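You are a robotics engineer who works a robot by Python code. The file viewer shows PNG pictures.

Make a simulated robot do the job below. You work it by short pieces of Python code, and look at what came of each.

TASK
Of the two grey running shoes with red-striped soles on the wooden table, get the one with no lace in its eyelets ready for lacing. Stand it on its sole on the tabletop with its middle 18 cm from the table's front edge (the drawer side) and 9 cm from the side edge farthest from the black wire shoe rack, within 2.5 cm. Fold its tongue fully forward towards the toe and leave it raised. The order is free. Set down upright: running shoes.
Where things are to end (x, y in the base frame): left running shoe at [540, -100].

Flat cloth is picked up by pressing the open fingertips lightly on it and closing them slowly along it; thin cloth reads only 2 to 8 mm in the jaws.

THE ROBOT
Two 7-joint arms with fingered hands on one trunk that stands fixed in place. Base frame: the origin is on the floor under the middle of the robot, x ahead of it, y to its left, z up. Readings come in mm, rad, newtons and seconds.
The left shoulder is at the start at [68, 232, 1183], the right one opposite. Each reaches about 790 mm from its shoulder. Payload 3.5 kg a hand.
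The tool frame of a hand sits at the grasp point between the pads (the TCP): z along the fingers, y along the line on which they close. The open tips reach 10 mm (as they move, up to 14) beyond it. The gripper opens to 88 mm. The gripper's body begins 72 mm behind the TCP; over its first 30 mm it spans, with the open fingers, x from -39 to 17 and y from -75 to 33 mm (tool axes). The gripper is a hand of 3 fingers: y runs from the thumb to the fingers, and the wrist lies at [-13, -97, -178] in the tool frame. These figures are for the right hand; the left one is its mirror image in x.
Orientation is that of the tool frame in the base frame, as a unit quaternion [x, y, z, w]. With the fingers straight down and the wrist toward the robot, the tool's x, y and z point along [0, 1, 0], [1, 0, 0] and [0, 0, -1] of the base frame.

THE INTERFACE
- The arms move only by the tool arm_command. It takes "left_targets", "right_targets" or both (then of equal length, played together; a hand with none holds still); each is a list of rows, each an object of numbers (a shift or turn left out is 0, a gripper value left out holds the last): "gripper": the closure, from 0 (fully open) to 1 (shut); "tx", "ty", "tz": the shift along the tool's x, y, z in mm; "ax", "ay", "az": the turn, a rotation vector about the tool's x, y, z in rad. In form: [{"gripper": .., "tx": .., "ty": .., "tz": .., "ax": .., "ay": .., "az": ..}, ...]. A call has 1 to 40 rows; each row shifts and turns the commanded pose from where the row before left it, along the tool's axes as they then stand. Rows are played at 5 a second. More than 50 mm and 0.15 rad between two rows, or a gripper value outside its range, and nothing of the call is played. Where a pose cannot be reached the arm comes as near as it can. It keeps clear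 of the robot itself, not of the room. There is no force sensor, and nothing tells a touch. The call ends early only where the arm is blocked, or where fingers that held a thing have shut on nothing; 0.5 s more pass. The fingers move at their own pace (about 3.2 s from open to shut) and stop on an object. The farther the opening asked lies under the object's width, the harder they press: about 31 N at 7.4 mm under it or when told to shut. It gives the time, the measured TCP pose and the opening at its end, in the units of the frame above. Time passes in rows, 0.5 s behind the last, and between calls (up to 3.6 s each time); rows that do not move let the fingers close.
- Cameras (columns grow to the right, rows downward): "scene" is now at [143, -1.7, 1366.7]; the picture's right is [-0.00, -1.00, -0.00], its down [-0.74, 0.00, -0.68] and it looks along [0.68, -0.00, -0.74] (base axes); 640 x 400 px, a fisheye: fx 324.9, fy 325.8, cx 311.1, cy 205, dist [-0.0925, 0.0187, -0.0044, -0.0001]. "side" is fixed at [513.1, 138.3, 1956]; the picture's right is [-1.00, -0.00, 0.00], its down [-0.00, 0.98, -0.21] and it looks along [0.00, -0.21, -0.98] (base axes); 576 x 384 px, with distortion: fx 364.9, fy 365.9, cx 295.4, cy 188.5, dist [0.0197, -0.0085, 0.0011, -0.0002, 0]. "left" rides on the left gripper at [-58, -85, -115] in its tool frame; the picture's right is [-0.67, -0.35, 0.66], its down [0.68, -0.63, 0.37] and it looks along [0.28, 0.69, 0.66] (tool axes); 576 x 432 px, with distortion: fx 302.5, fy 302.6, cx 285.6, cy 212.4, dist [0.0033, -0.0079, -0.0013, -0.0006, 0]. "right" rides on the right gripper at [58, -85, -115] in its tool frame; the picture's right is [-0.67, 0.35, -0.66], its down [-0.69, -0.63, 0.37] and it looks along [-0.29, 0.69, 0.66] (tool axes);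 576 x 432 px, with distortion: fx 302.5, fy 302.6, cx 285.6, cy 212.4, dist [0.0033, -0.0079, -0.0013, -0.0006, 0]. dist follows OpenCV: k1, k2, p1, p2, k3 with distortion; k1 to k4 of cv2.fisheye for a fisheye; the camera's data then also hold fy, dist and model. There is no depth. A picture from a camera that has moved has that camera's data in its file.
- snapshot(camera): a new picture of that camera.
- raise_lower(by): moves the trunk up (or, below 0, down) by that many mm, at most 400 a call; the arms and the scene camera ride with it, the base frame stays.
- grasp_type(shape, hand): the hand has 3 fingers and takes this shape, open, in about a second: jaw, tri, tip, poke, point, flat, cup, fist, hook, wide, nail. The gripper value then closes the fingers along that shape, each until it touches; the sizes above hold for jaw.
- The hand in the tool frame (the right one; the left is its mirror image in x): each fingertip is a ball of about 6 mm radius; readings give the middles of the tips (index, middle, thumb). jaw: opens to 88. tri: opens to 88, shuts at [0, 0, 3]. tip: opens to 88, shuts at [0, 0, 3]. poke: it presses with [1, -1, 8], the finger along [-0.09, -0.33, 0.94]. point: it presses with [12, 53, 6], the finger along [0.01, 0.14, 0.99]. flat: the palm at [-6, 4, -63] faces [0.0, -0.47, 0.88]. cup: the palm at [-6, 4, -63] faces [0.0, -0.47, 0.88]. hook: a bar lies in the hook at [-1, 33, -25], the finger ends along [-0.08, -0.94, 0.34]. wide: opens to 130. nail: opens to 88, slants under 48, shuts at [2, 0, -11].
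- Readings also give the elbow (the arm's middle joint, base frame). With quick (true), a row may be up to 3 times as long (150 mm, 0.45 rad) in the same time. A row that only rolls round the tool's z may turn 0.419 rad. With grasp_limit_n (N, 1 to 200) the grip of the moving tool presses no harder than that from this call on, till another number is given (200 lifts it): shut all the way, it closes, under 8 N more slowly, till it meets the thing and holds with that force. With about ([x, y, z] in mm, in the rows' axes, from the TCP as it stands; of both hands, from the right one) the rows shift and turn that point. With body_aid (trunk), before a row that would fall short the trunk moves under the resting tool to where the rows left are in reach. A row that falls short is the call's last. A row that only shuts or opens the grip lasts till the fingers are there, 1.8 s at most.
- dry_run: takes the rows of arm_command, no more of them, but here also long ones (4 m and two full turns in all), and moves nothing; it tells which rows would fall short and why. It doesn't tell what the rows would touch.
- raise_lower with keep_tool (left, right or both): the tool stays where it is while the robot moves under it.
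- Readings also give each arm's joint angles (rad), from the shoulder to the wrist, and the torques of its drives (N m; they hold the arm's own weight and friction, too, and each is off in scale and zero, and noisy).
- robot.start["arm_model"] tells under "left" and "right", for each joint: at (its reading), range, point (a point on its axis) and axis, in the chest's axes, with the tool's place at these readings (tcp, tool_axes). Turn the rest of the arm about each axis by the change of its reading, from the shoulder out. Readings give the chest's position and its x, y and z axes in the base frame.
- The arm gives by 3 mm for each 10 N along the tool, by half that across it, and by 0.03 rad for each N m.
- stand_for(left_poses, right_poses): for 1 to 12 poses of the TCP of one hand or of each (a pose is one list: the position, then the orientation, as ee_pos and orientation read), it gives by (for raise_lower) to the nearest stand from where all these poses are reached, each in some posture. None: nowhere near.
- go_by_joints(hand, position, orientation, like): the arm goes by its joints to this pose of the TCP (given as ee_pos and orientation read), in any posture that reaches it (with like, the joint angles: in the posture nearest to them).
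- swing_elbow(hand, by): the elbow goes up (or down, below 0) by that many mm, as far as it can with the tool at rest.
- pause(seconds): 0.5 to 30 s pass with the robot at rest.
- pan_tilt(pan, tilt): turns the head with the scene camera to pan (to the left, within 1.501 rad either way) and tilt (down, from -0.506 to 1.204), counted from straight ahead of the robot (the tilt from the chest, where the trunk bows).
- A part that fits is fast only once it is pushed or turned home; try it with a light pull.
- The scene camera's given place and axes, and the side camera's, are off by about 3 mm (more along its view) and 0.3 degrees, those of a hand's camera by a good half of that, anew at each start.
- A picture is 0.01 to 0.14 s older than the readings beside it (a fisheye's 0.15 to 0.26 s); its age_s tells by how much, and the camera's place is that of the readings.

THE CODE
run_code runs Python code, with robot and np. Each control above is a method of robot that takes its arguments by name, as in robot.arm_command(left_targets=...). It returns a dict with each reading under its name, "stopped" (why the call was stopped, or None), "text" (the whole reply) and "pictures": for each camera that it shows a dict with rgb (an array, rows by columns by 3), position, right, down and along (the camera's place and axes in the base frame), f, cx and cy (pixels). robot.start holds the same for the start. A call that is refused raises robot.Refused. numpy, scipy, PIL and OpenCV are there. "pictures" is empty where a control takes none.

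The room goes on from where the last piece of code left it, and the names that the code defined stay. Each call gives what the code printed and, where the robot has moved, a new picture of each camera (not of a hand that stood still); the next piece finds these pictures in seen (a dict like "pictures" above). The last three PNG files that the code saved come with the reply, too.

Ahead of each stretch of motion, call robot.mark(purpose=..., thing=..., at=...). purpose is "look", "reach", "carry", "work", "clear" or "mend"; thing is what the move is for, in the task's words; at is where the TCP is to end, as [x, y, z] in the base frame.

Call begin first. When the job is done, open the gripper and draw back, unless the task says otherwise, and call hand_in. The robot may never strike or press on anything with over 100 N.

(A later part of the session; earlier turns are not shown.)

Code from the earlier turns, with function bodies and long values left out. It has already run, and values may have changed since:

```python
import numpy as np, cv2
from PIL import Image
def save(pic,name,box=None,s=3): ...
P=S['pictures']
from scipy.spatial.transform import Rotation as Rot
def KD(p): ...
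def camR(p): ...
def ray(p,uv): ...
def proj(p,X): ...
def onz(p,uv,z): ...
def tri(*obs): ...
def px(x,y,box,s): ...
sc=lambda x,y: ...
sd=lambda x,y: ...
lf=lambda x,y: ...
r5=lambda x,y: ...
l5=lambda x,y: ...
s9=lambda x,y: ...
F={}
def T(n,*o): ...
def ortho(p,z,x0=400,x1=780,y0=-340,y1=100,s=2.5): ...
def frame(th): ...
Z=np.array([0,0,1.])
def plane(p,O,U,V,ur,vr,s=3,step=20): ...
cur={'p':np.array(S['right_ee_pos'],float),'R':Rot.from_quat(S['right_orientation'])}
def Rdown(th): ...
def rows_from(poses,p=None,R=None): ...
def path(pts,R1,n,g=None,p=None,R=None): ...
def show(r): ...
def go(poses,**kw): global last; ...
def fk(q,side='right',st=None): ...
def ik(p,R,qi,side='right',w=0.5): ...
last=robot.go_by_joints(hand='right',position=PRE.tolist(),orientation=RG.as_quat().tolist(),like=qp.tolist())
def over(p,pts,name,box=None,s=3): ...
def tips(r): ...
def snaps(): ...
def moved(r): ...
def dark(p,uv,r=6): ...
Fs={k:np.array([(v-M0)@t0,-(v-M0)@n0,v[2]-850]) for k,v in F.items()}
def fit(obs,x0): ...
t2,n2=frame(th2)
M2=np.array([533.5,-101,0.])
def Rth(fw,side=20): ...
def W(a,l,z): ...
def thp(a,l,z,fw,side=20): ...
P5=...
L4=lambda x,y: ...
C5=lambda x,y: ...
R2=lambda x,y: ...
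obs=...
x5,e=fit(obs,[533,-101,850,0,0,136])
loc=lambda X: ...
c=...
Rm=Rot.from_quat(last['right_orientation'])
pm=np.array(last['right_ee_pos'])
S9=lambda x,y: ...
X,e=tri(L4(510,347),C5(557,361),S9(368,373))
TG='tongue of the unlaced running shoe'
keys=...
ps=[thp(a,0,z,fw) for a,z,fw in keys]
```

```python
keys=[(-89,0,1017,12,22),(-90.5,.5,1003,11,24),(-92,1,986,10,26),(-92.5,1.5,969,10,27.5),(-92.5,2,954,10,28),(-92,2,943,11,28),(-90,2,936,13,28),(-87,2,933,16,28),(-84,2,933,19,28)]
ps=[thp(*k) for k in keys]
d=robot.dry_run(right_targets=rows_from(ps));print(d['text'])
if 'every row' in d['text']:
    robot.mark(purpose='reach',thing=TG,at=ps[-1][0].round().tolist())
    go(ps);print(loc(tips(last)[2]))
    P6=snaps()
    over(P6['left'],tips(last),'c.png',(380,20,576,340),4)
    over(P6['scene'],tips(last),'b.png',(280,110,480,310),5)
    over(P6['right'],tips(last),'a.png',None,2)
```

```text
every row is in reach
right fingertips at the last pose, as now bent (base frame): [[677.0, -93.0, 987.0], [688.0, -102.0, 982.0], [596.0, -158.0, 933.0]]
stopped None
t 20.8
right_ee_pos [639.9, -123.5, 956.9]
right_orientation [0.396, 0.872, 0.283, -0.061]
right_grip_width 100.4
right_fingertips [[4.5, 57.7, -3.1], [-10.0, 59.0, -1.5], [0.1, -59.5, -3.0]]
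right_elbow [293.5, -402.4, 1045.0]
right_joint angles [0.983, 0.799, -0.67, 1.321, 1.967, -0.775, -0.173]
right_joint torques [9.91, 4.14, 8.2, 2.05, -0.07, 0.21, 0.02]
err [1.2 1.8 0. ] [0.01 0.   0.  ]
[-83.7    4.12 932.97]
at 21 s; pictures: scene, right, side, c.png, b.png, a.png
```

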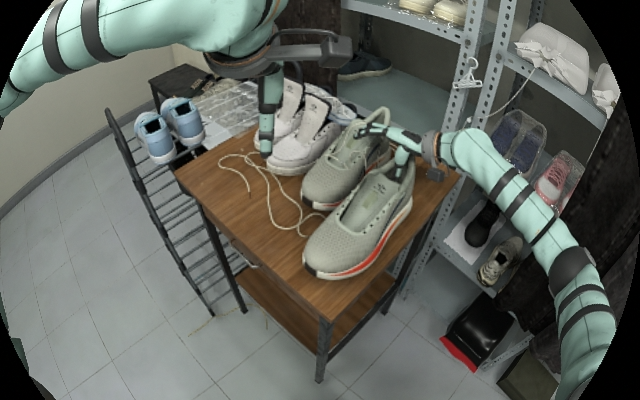

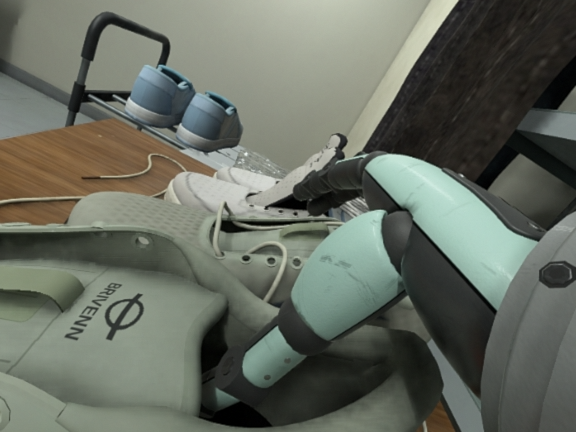

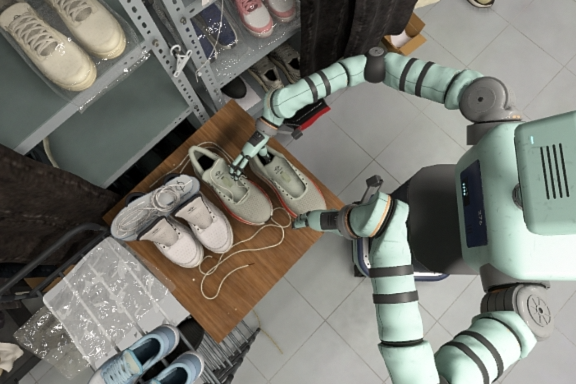

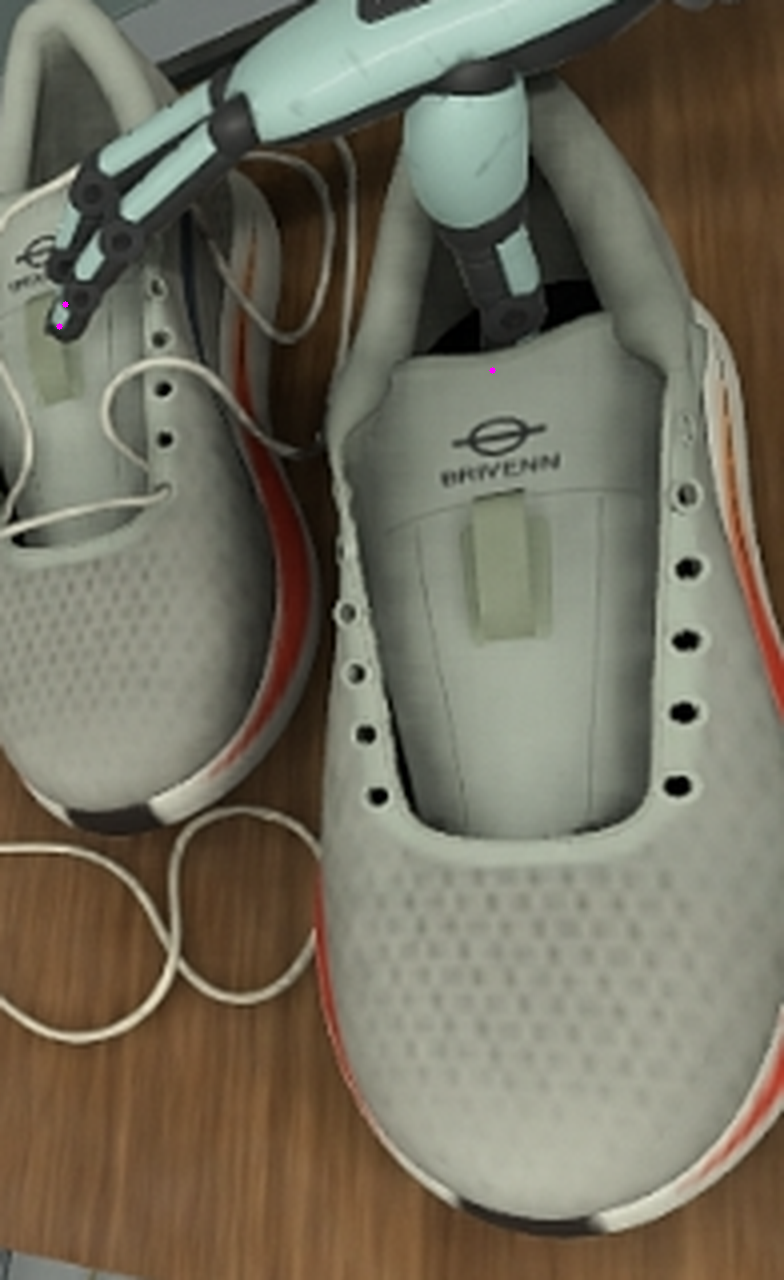

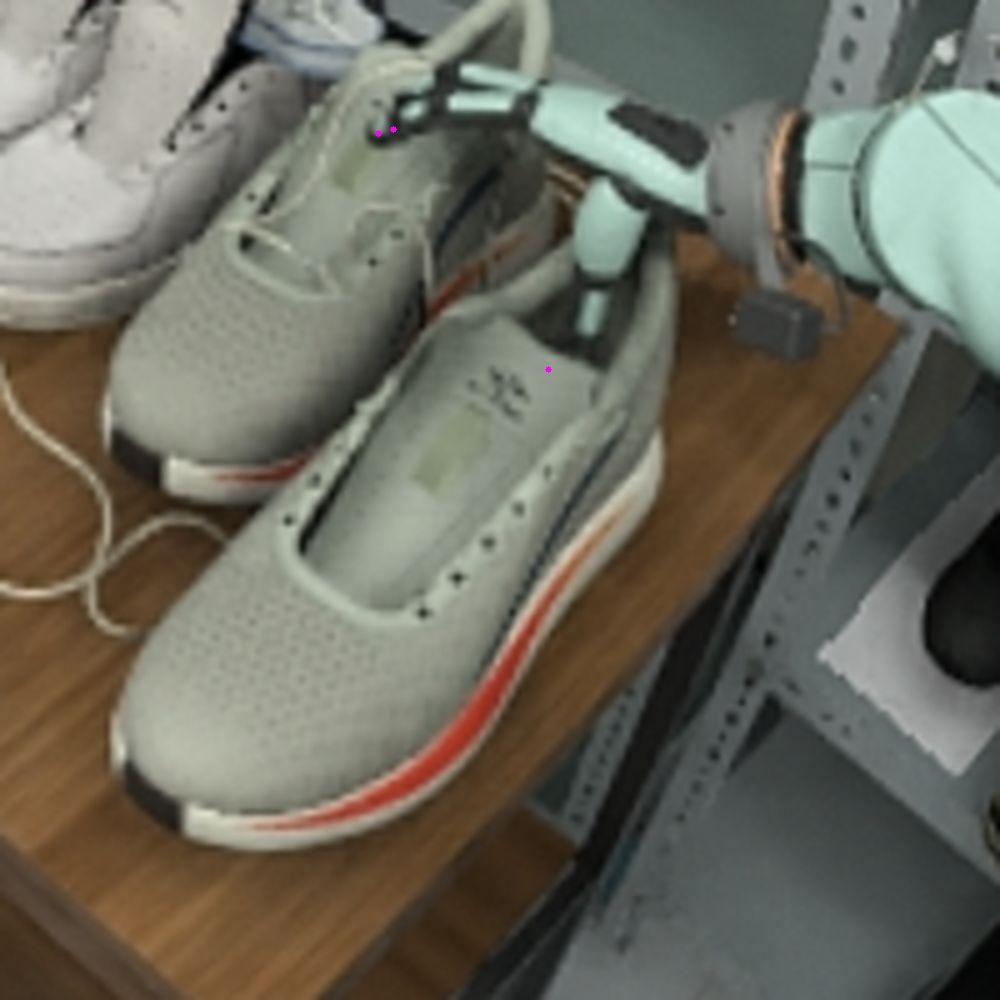

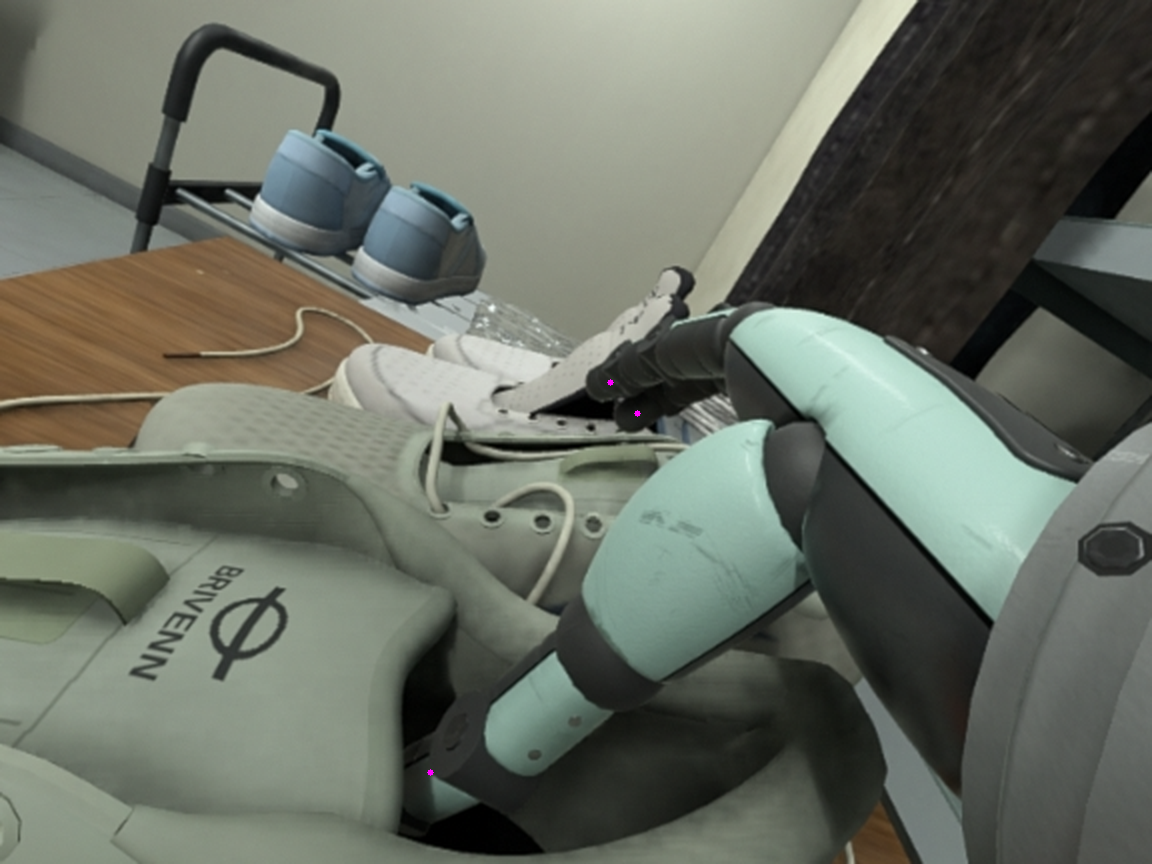

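```python
def onl(p,uv,l=0):
    o,d=ray(p,uv); return loc(o+d*(l-(o-M2)@n2)/(d@n2))
for n,xy in dict(logo=(249,634),edge_top=(380,690),edge_low=(403,705),looptop=(150,597),IP=(458,732)).items(): print(n,onl(P6['right'],px(*xy,(0,0),2),-1))
print('wing',onl(P6['right'],px(453,603,(0,0),2),22))
keys=[(-80.5,1,933.5,22,28),(-76.5,1,936,25,28),(-72,1,941,29,28),(-67,1,947,32,28),(-62,1,954,35,27),(-55,1,963,37,26),(-47,1,973,38,25),(-37,1,984,38,24),(-25,1,995,37,23),(-12,1,1004,35,22),(0,1,1011,33,21)]
ps=[thp(*k) for k in keys]
d=robot.dry_run(right_targets=rows_from(ps));print(d['text'])
```

```text
logo [-46.05  -1.   953.91]
edge_top [-67.64  -1.   952.97]
edge_low [-72.07  -1.   951.76]
looptop [-31.19  -1.   953.56]
IP [-82.3   -1.   950.58]
wing [-74.73  22.   955.12]
every row is in reach
right fingertips at the last pose, as now bent (base frame): [[624.0, -35.0, 1049.0], [634.0, -42.0, 1040.0], [535.0, -100.0, 1011.0]]
at 21 s; pictures: scene, side
```

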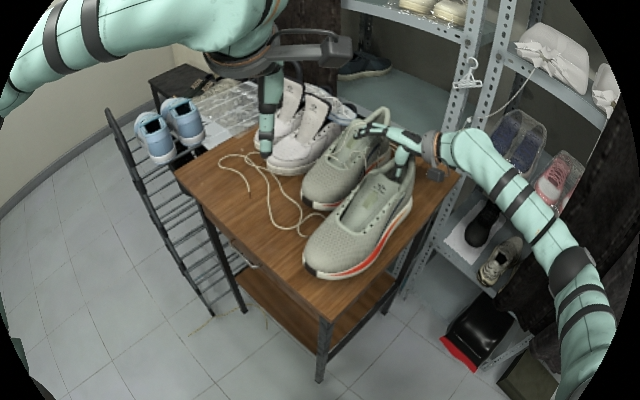

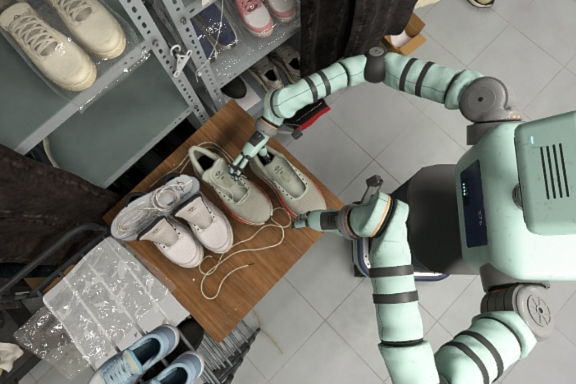

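```python
keys=[(-79.5,1,933.5,22,28),(-75,1,936,25,28),(-70,1,941,29,28),(-65,1,947,32,28),(-59.5,1,954,35,27),(-53,1,962,37,26),(-45,1,972,38,25),(-35,1,982,38,24),(-23,1,993,37,23)]
ps=[thp(*k) for k in keys]
robot.mark(purpose='work',thing=TG,at=ps[-1][0].round().tolist())
go(ps);print(loc(tips(last)[2]))
def look():
    Q=snaps()
    over(Q['left'],tips(last),'c.png',(380,20,576,340),4)
    over(Q['scene'],tips(last),'b.png',(280,110,480,310),5)
    over(Q['right'],tips(last),'a.png',None,2)
    return Q
P7=look()
```

```text
stopped None
t 22.9
right_ee_pos [597.7, -85.5, 1009.3]
right_orientation [0.409, 0.837, 0.291, -0.216]
right_grip_width 105.4
right_fingertips [[4.5, 57.7, -3.1], [-10.0, 59.0, -1.5], [-0.2, -58.3, -4.2]]
right_elbow [300.3, -405.5, 1066.3]
right_joint angles [1.065, 0.846, -0.721, 1.421, 2.117, -0.878, 0.183]
right_joint torques [10.3, 3.86, 8.63, 1.69, -0.01, 0.21, 0.0]
err [-0.9 -0.6 -0. ] [-0. -0. -0.]
[-23.95   0.55 994.16]
at 23 s; pictures: scene, right, side, c.png, b.png, a.png
```

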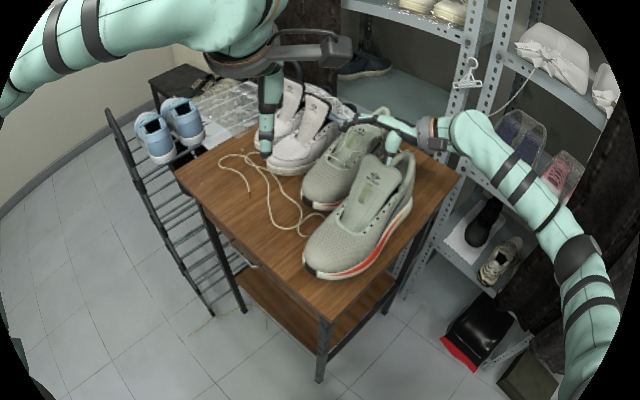

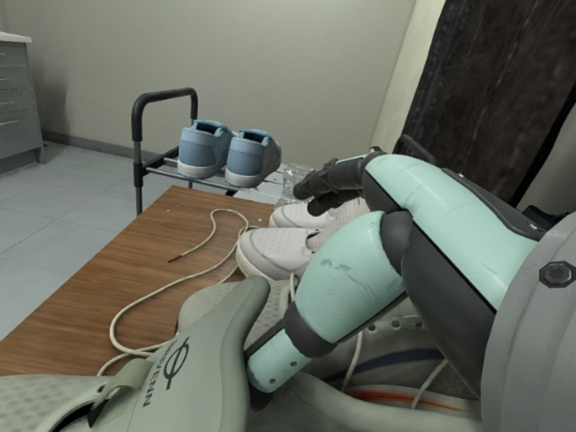

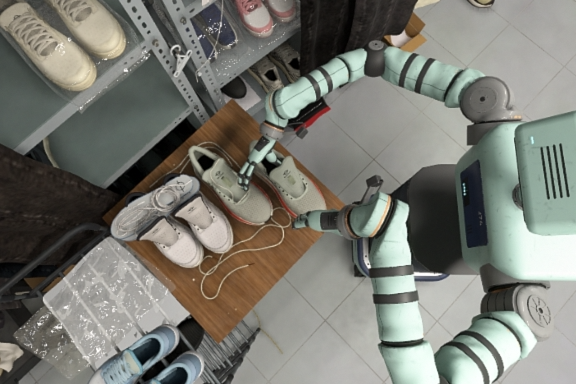

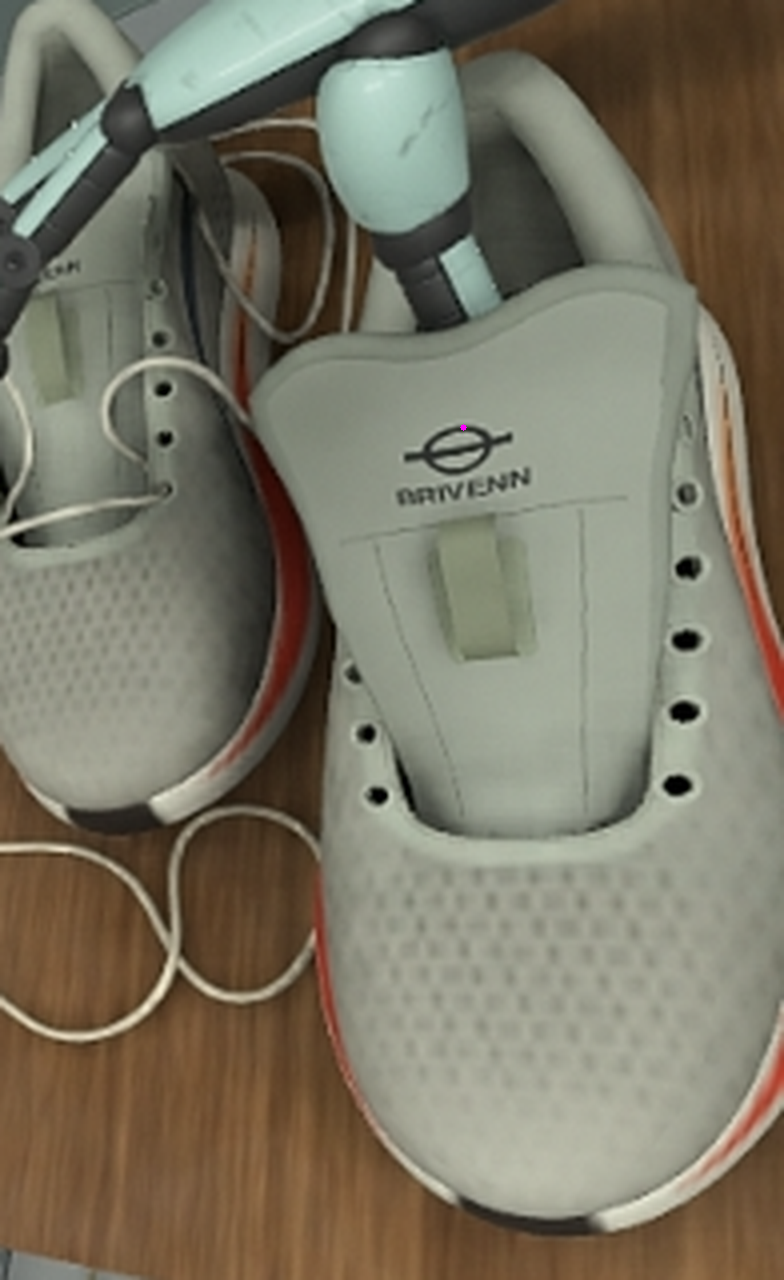

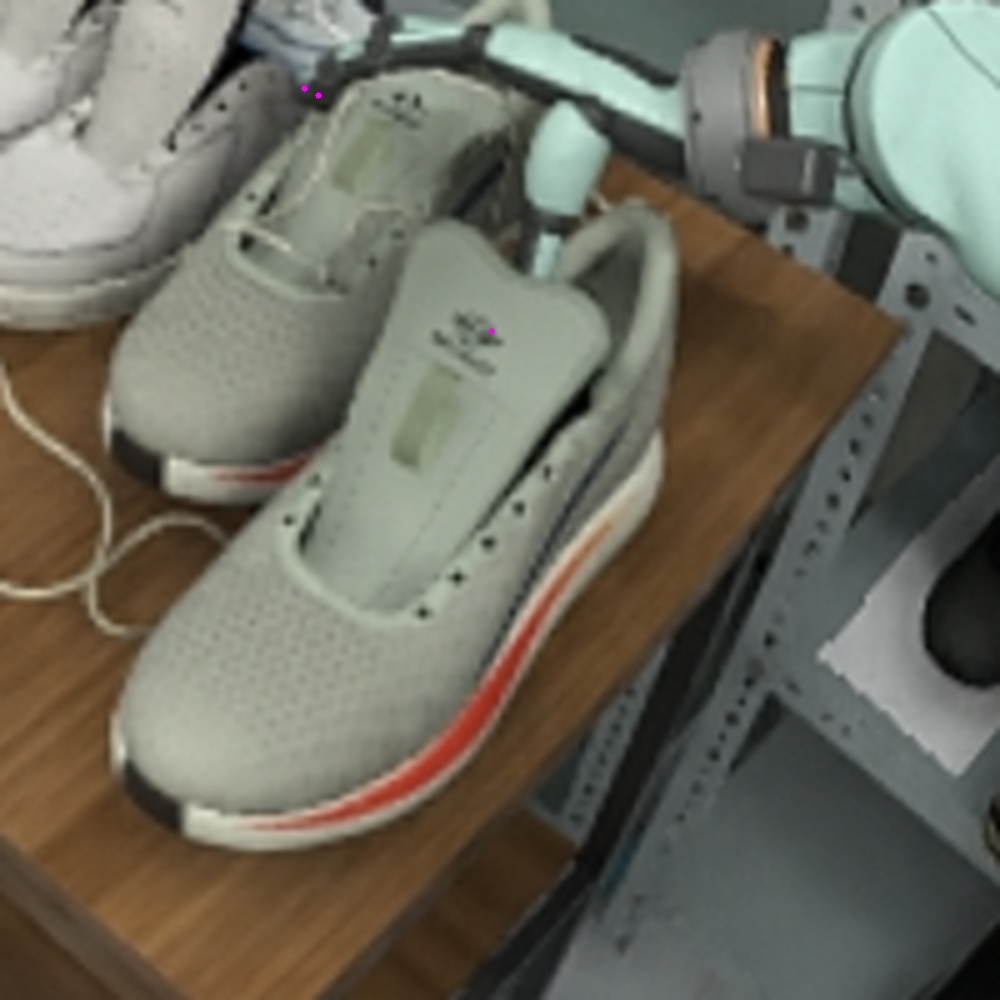

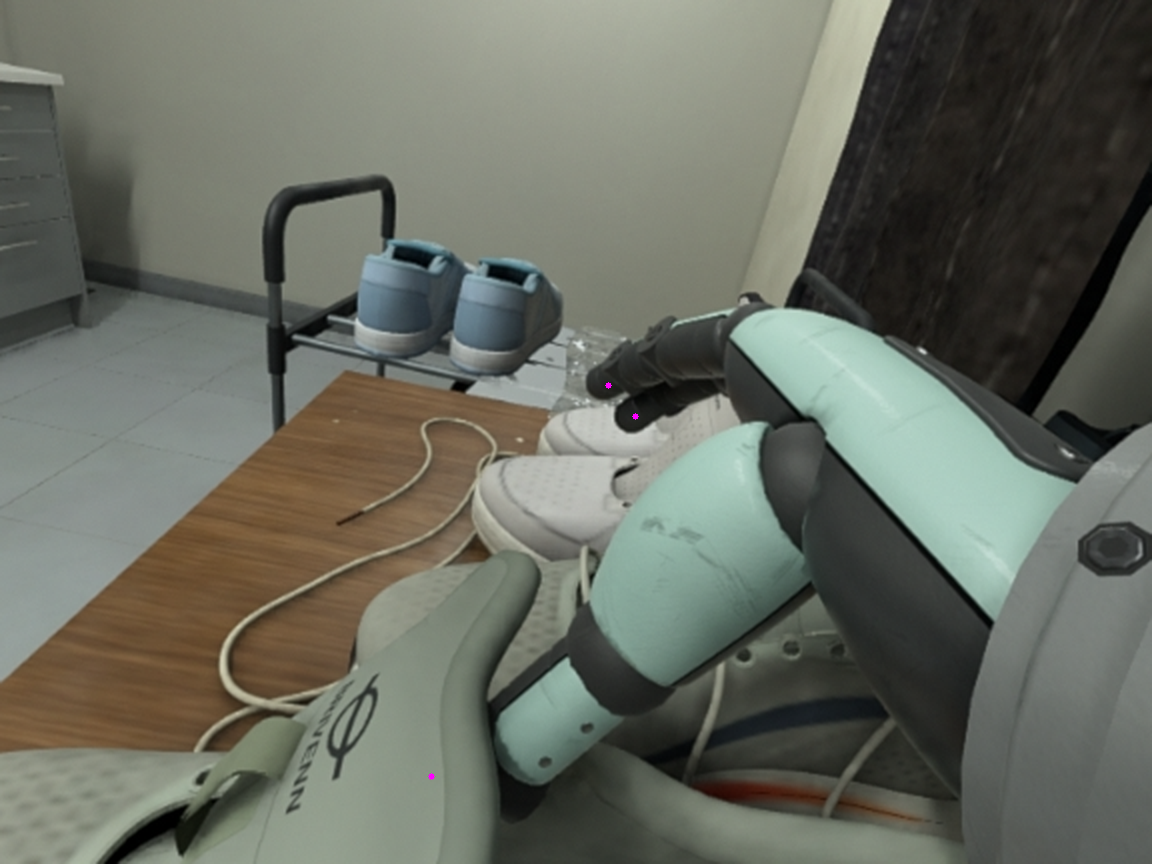

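```python
def mk(Q): return (lambda x,y:(Q['left'],px(x,y,(380,20),4))),(lambda x,y:(Q['scene'],px(x,y,(280,110),5))),(lambda x,y:(Q['right'],px(x,y,(0,0),2)))
La,Ca,Ra=mk(P6);Lb,Cb,Rb=mk(P7)
A_=[];B_=[]
for n,oa,ob in [('logo',(La(497,436),Ca(506,384),Ra(249,634)),(Lb(458,450),Cb(476,330),Rb(352,725))),
                ('loopbotR',(La(538,635),Ca(440,493)),(Lb(516,654),Cb(418,468),Rb(180,850))),
                ('looptopR',(La(524,491),Ra(128,622)),(Lb(491,516),Rb(278,780))),
                ('N',(La(558,460),Ra(145,676)),(Lb(529,478),Rb(294,812)))]:
    a,ea=tri(*oa);b,eb=tri(*ob);print(n,loc(a),ea,loc(b),eb);A_.append(loc(a)[[0,2]]);B_.append(loc(b)[[0,2]])
A_=np.array(A_);B_=np.array(B_)
for h in [(57,912),(55,905),(60,905),(50,910),(60,915),(65,910)]:
    da=A_-h;db=B_-h
    print(h,'dr',(np.linalg.norm(db,axis=1)-np.linalg.norm(da,axis=1)),'ang',np.degrees(np.arctan2(db[:,1],-db[:,0])-np.arctan2(da[:,1],-da[:,0])))
print(onl(*Rb(470,720),-1),onl(*Rb(492,725),-1))
```

```text
logo [-46.26   0.49 953.3 ] [1.4, 1.4, 0.8] [  -9.89   -0.85 1005.6 ] [0.4, 0.6, 0.3]
loopbotR [  2.49  -6.05 937.3 ] [0.2, 0.2] [ 21.01  -5.22 965.1 ] [0.2, 0.7, 0.8]
looptopR [-30.9   -5.24 952.1 ] [0.2, 0.2] [  0.92  -4.94 994.3 ] [0.1, 0.1]
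N [-37.87 -12.27 952.5 ] [0.1, 0.1] [ -4.92 -11.95 998.1 ] [0.3, 0.3]
(57, 912) dr [3.83 4.05 2.98 2.9 ] ang [32.65 30.97 31.21 31.16]
(55, 905) dr [7.53 7.4  6.43 6.4 ] ang [31.68 28.91 30.06 30.15]
(60, 905) dr [5.78 5.68 4.7  4.71] ang [30.77 27.7  29.12 29.22]
(50, 910) dr [7.26 7.47 6.35 6.21] ang [33.71 32.36 32.3  32.25]
(60, 915) dr [1.48 1.8  0.71 0.64] ang [32.53 30.91 31.11 31.04]
(65, 910) dr [2.05 2.3  1.16 1.17] ang [30.66 27.8  29.06 29.11]
[ -29.22   -1.   1012.98] [ -32.92   -1.   1012.77]
at 23 s; pictures: none, as the robot has not moved
```

```python
HG=np.array([61,916.])
def arc(b,r=115):
    fw=np.interp(b,[42,60,90,120,150],[37,32,22,12,5]); sd_=np.interp(b,[42,70],[23,20])
    return thp(HG[0]-r*np.cos(np.radians(b)),1,HG[1]+r*np.sin(np.radians(b)),fw,sd_)
def shift(a,b,c,h=8,m=22):
    ga=cv2.cvtColor(a['rgb'].astype(np.uint8),cv2.COLOR_RGB2GRAY);gb=cv2.cvtColor(b['rgb'].astype(np.uint8),cv2.COLOR_RGB2GRAY)
    p,st,er=cv2.calcOpticalFlowPyrLK(ga,gb,np.array(c,np.float32).reshape(-1,1,2),None,winSize=(15,15),maxLevel=1)
    return p.reshape(-1,2)-np.array(c)
CK=[(531,325),(496,320),(460,238),(419,222)]
def fold(b0,b1,step=10):
    global beta,last
    beta=b0
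    while beta<b1:
        ps=[arc(beta+step/2),arc(beta+step)]
        last=robot.arm_command(right_targets=rows_from(ps));cur['p'],cur['R']=ps[-1];beta+=step
        pic=robot.snapshot(camera='left')['pictures']['left']
        s=shift(P6['left'],pic,CK);print(beta,last['stopped'],loc(tips(last)[2]),s.round(1).tolist())
        if last['stopped'] or np.abs(s[:2]-s[3]).max()>0.7: break
d=robot.dry_run(right_targets=rows_from([arc(b) for b in np.arange(48,135,5)]));print(d['text'])
print(shift(P6['left'],P7['left'],CK))
robot.mark(purpose='work',thing=TG,at=arc(93)[0].round().tolist())
fold(43,93)
P8=look()
```

```text
every row is in reach
right fingertips at the last pose, as now bent (base frame): [[512.0, 75.0, 1040.0], [524.0, 66.0, 1038.0], [435.0, -3.0, 1001.0]]
[[-0.22 -0.22]
 [-0.01 -0.23]
 [-0.32 -0.25]
 [-0.04 -0.12]]
53 None [  -8.59    1.72 1009.68] [[-0.1, -0.3], [-0.1, -0.4], [0.1, -0.1], [0.0, -0.2]]
63 None [   8.22    2.21 1018.34] [[-0.2, -0.3], [0.2, -0.2], [-0.5, -0.4], [-0.0, -0.2]]
73 None [  26.21    1.19 1027.66] [[-0.1, -0.3], [0.2, -0.3], [-0.3, -0.4], [0.0, -0.2]]
83 None [  45.28    0.79 1029.78] [[-4.5, 15.9], [19.6, 20.3], [-1.4, -16.1], [-0.1, 0.1]]
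at 26 s; pictures: scene, right, side, c.png, b.png, a.png
```

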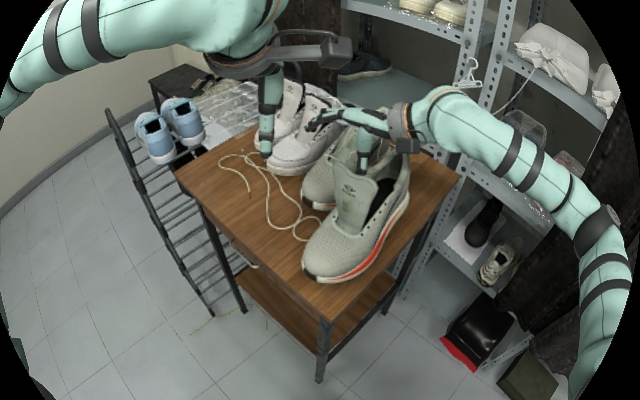

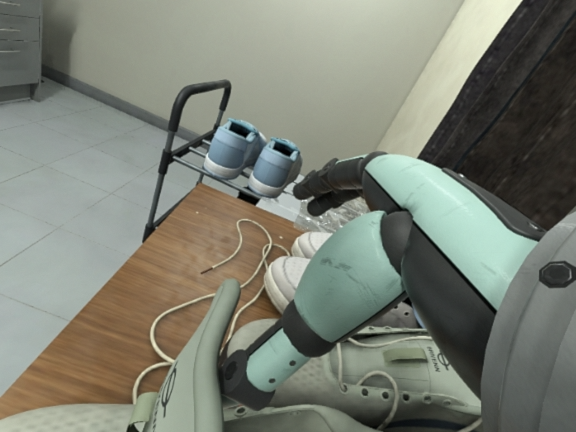

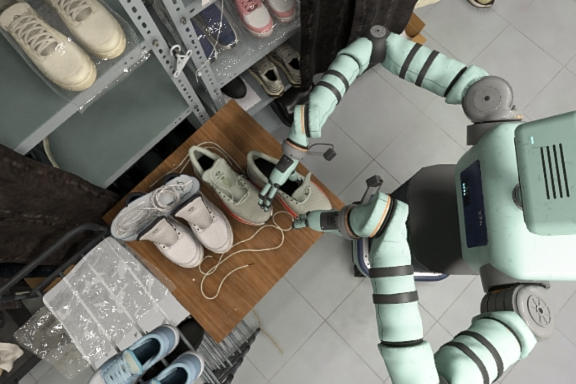

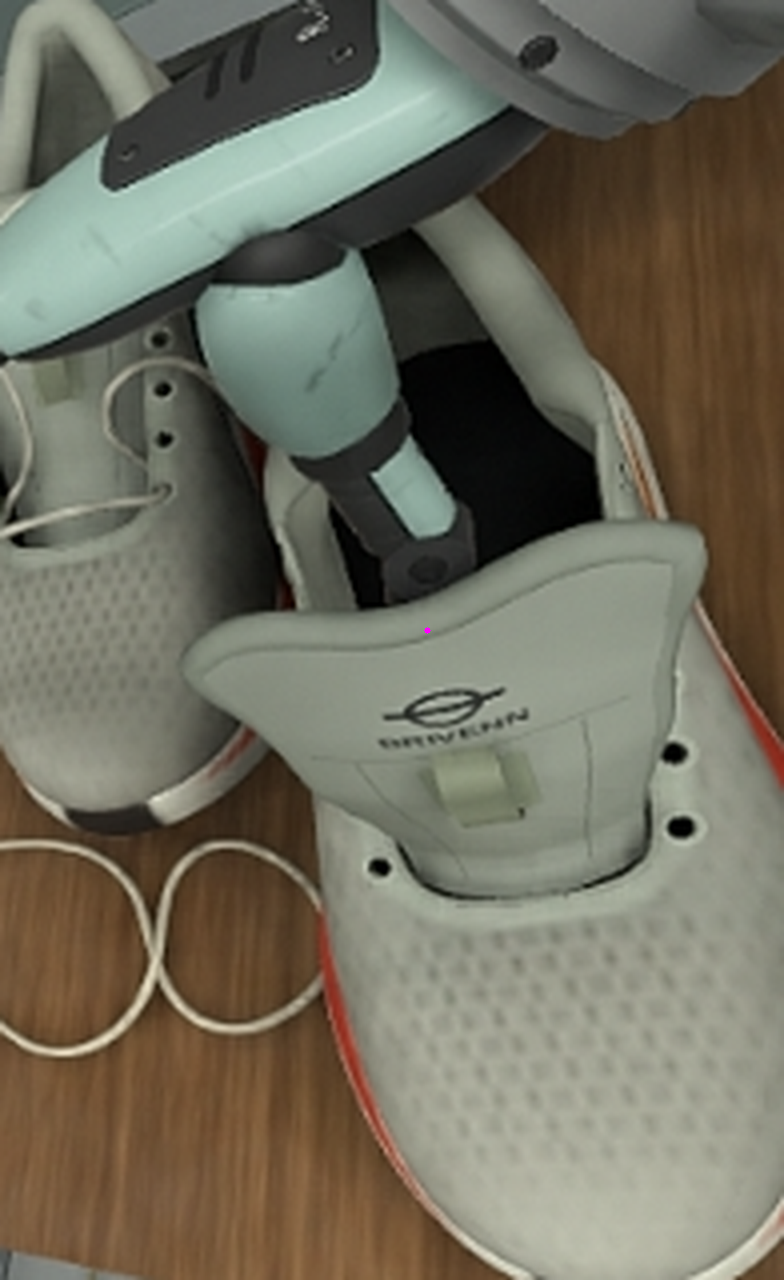

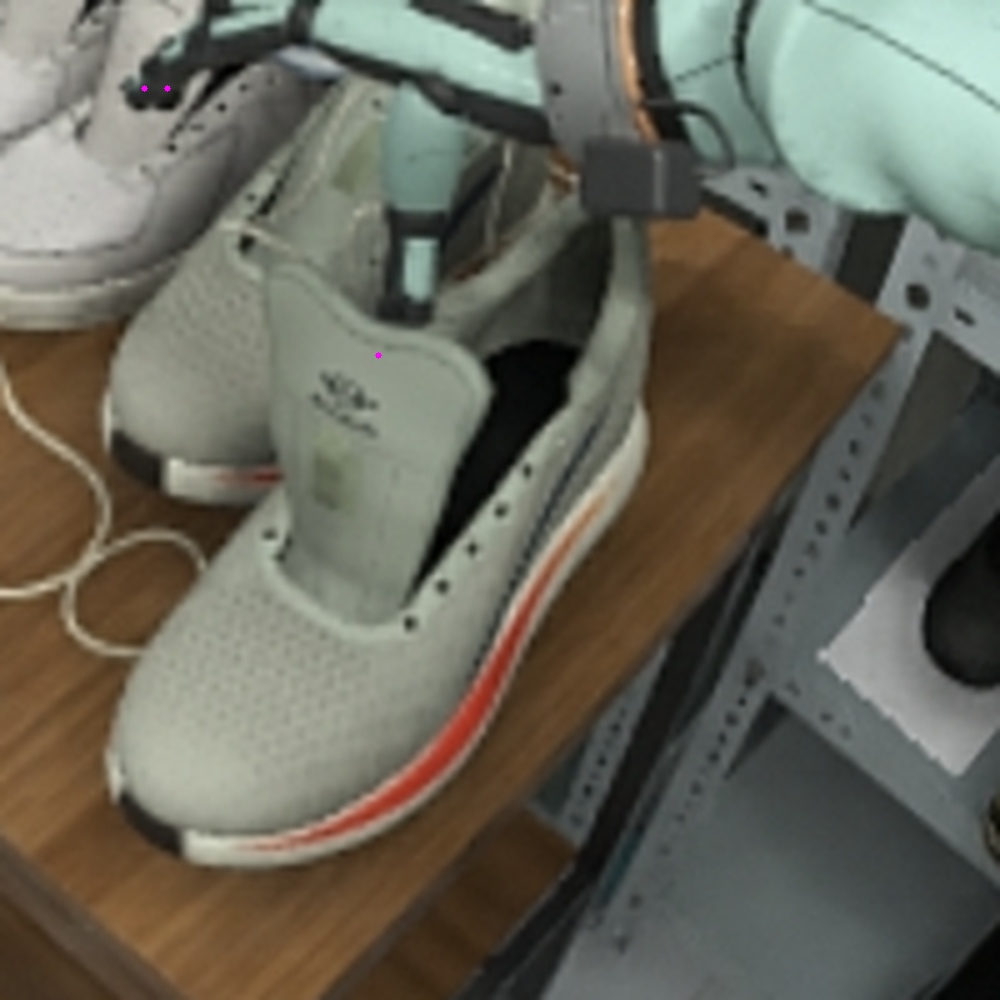

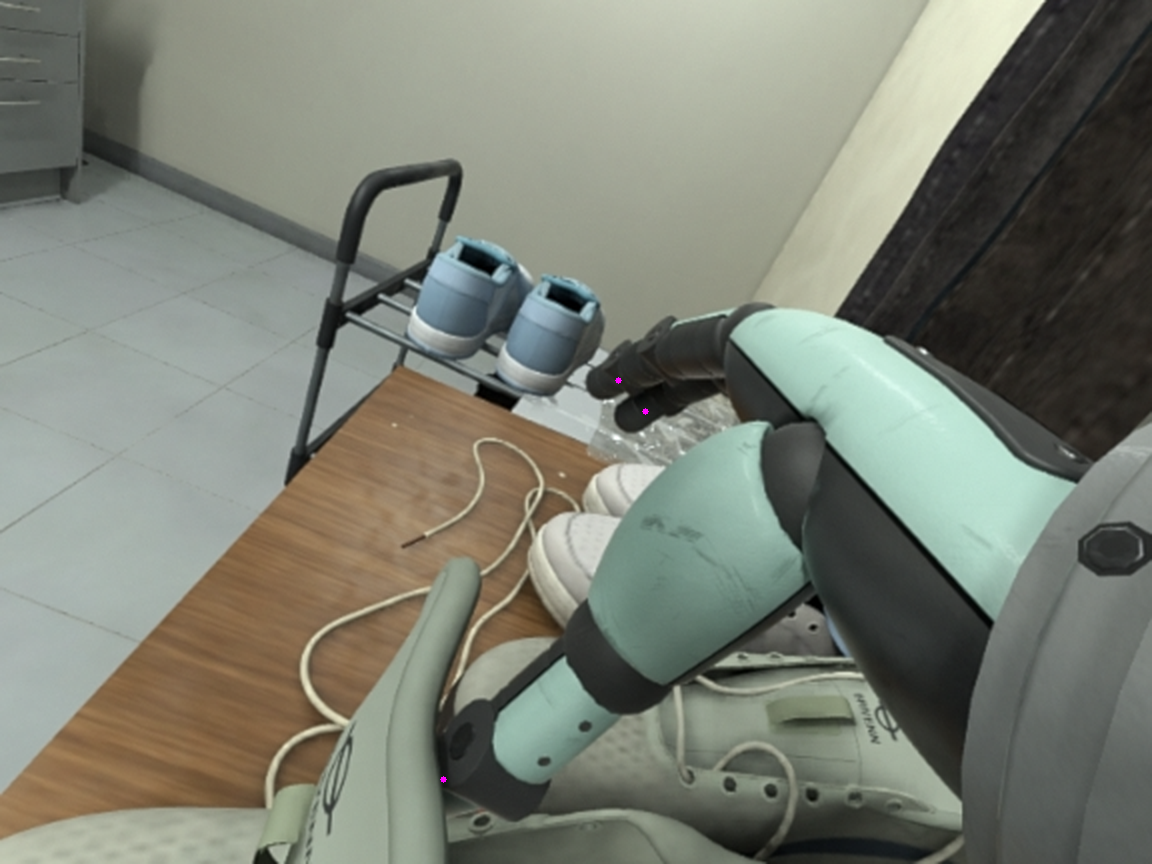

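```python
La,Ca,Ra=mk(P8)
obs=[('eyeR1',*La(681,827)),('eyeR2',*La(674,753)),('eyeR6',*La(624,475)),('eyeL1',*La(380,867)),
('eyeR1',*Ca(410,623)),('eyeR2',*Ca(442,585)),('eyeR3',*Ca(472,548)),('eyeR4',*Ca(501,510)),('eyeR5',*Ca(527,469)),('eyeL1',*Ca(270,534)),('toe blackR',*Ca(186,844))]
x8,e=fit(obs,x5);print(x8,e)
def tongue(X,x):
    s=Rot.from_euler('xyz',x[3:],degrees=True).inv().apply(X-x[:3]);d=np.array([s[0]-61,s[2]+848.2-916])
    return s,np.linalg.norm(d).round(1),np.degrees(np.arctan2(d[1],-d[0])).round(1)
X,e=tri(La(444,707),Ca(349,393),Ra(337,780));print(X,e,tongue(X,x8))
print('rest',tongue(F['logo'],np.array([604.5,-171.5,850,0,0,130.7])))
show(last)
Image.fromarray(ortho(P8['side'],855,x0=380,x1=720,y0=-260,y1=120,s=3)).save('a.png')
```

```text
[521.46 -80.63 851.56  -1.43  -5.61 143.72] 0.8462082847084221
[ 487.4  -59.6 1027.4] [1.3, 0.7, 1.5] (array([ 56.92,  -1.08, 171.12]), np.float64(103.4), np.float64(87.7))
rest (array([-40.42,  -0.98, 117.1 ]), np.float64(112.8), np.float64(25.9))
stopped None
t 26.0
right_ee_pos [545.7, -32.4, 1047.0]
right_orientation [0.395, 0.878, 0.237, -0.128]
right_grip_width 105.1
right_fingertips [[4.5, 57.7, -3.1], [-10.0, 59.0, -1.5], [-1.3, -59.7, -2.5]]
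right_elbow [311.2, -414.1, 1123.6]
right_joint angles [1.237, 0.949, -0.909, 1.766, 1.698, -0.791, 0.628]
right_joint torques [9.52, 3.52, 9.35, 1.32, 0.01, 0.39, 0.14]
at 26 s; pictures: a.png
```

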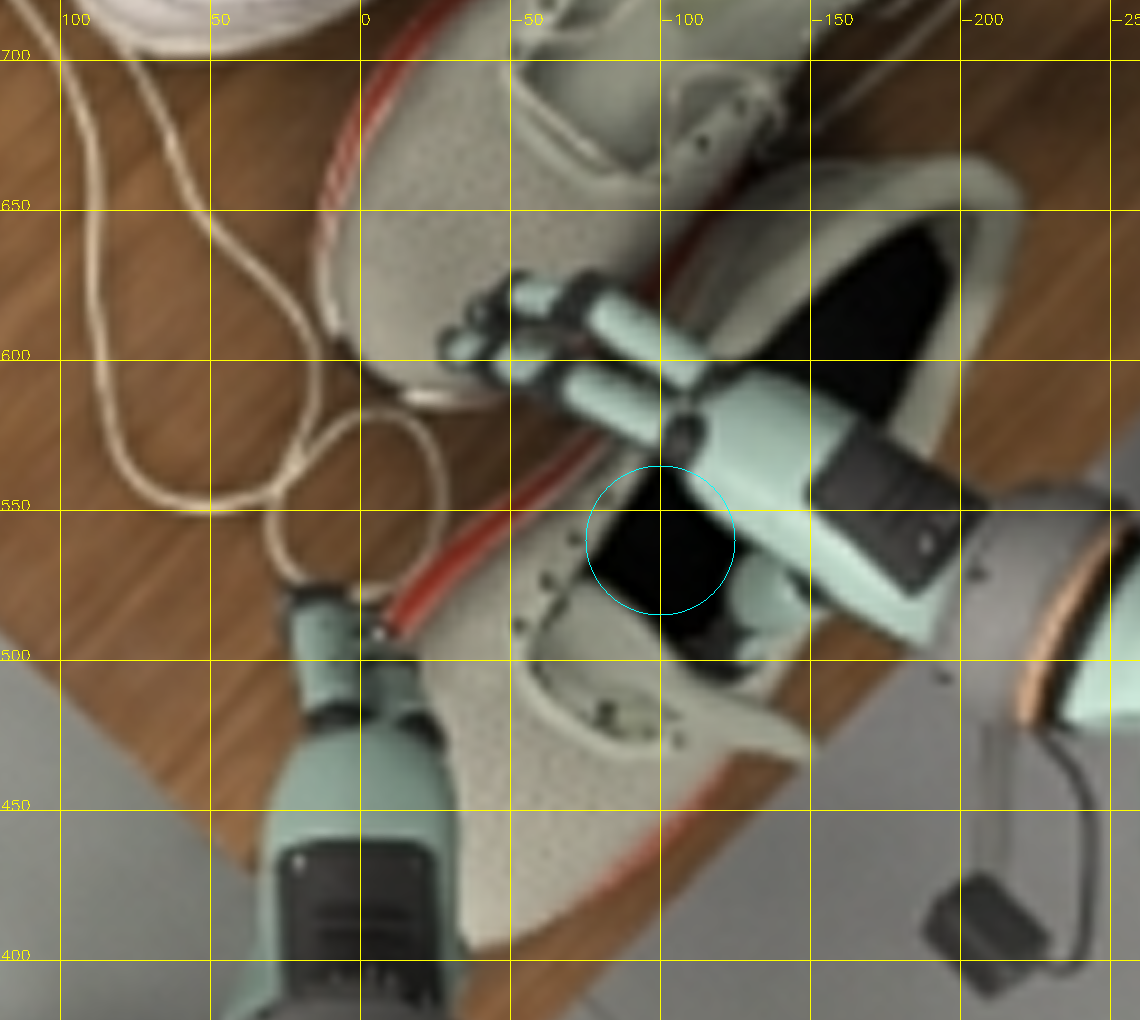

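```python
so=lambda x,y:(P8['side'],tuple(proj(P8['side'],[720-y/3,120-x/3,855])[0]))
obs2=obs+[('eyeL1',*so(519,625)),('eyeL2',*so(547,581)),('eyeL3',*so(574,539))]
x8,e=fit(obs2,x5);print(x8,e)
for k,o in dict(L1=(La(380,867),Ca(270,534),so(519,625)),R1=(La(681,827),Ca(410,623)),R2=(La(674,753),Ca(442,585))).items():
    X,e=tri(*o);print(k,X,loc(X),e)
X,e=tri(La(444,707),Ca(349,393),Ra(337,780));print(X,e,tongue(X,x8))
pts=x8[:3]+Rot.from_euler('xyz',x8[3:],degrees=True).apply([Fs[k] for k in Fs if k[:3] in('eye','toe','hee')])
over(P8['left'],pts,'c.png',(380,40,576,380),4)
over(P8['scene'],pts,'b.png',(280,130,440,300),6)
over(P8['side'],pts,'a.png',(230,130,345,240),9)
for Q in (P,P5,P6,P7,P8): print(Q['left']['position'],Q['left']['along']*100,Q['scene']['position'],Q['scene']['along']*100)
```

```text
[519.6  -83.   850.46   0.44  -5.97 142.8 ] 0.7062980608583912
L1 [510.8 -39.5 933.9] [ 59.15  28.26 933.9 ] [2.5, 2.1, 1.0]
R1 [475.7 -87.7 929.7] [ 50.71 -30.76 929.7 ] [0.1, 0.1]
R2 [487.5 -99.  935.2] [ 34.37 -30.64 935.2 ] [0.5, 0.5]
[ 487.4  -59.6 1027.4] [1.3, 0.7, 1.5] (array([ 58.  ,   2.14, 171.83]), np.float64(104.1), np.float64(88.3))
[ 377.6  -14.3 1275.6] [ 69.5   28.66 -65.94] [ 143.    -1.7 1366.7] [ 67.52  -0.16 -73.76]
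[ 377.   -14.5 1275.3] [ 69.26  28.7  -66.17] [ 144.3   -1.  1367.7] [ 67.51  -0.21 -73.77]
[ 376.9  -14.4 1275.3] [ 69.27  28.7  -66.17] [ 145.    -1.  1365.6] [ 67.38  -0.21 -73.89]
[ 376.7  -14.2 1275.4] [ 69.27  28.69 -66.17] [ 144.7   -0.8 1365.7] [ 67.39  -0.22 -73.88]
[ 377.4  -13.3 1275.1] [ 69.28  28.57 -66.2 ] [ 145.1   -0.8 1366. ] [ 67.39  -0.22 -73.88]
at 26 s; pictures: c.png, b.png, a.png
```

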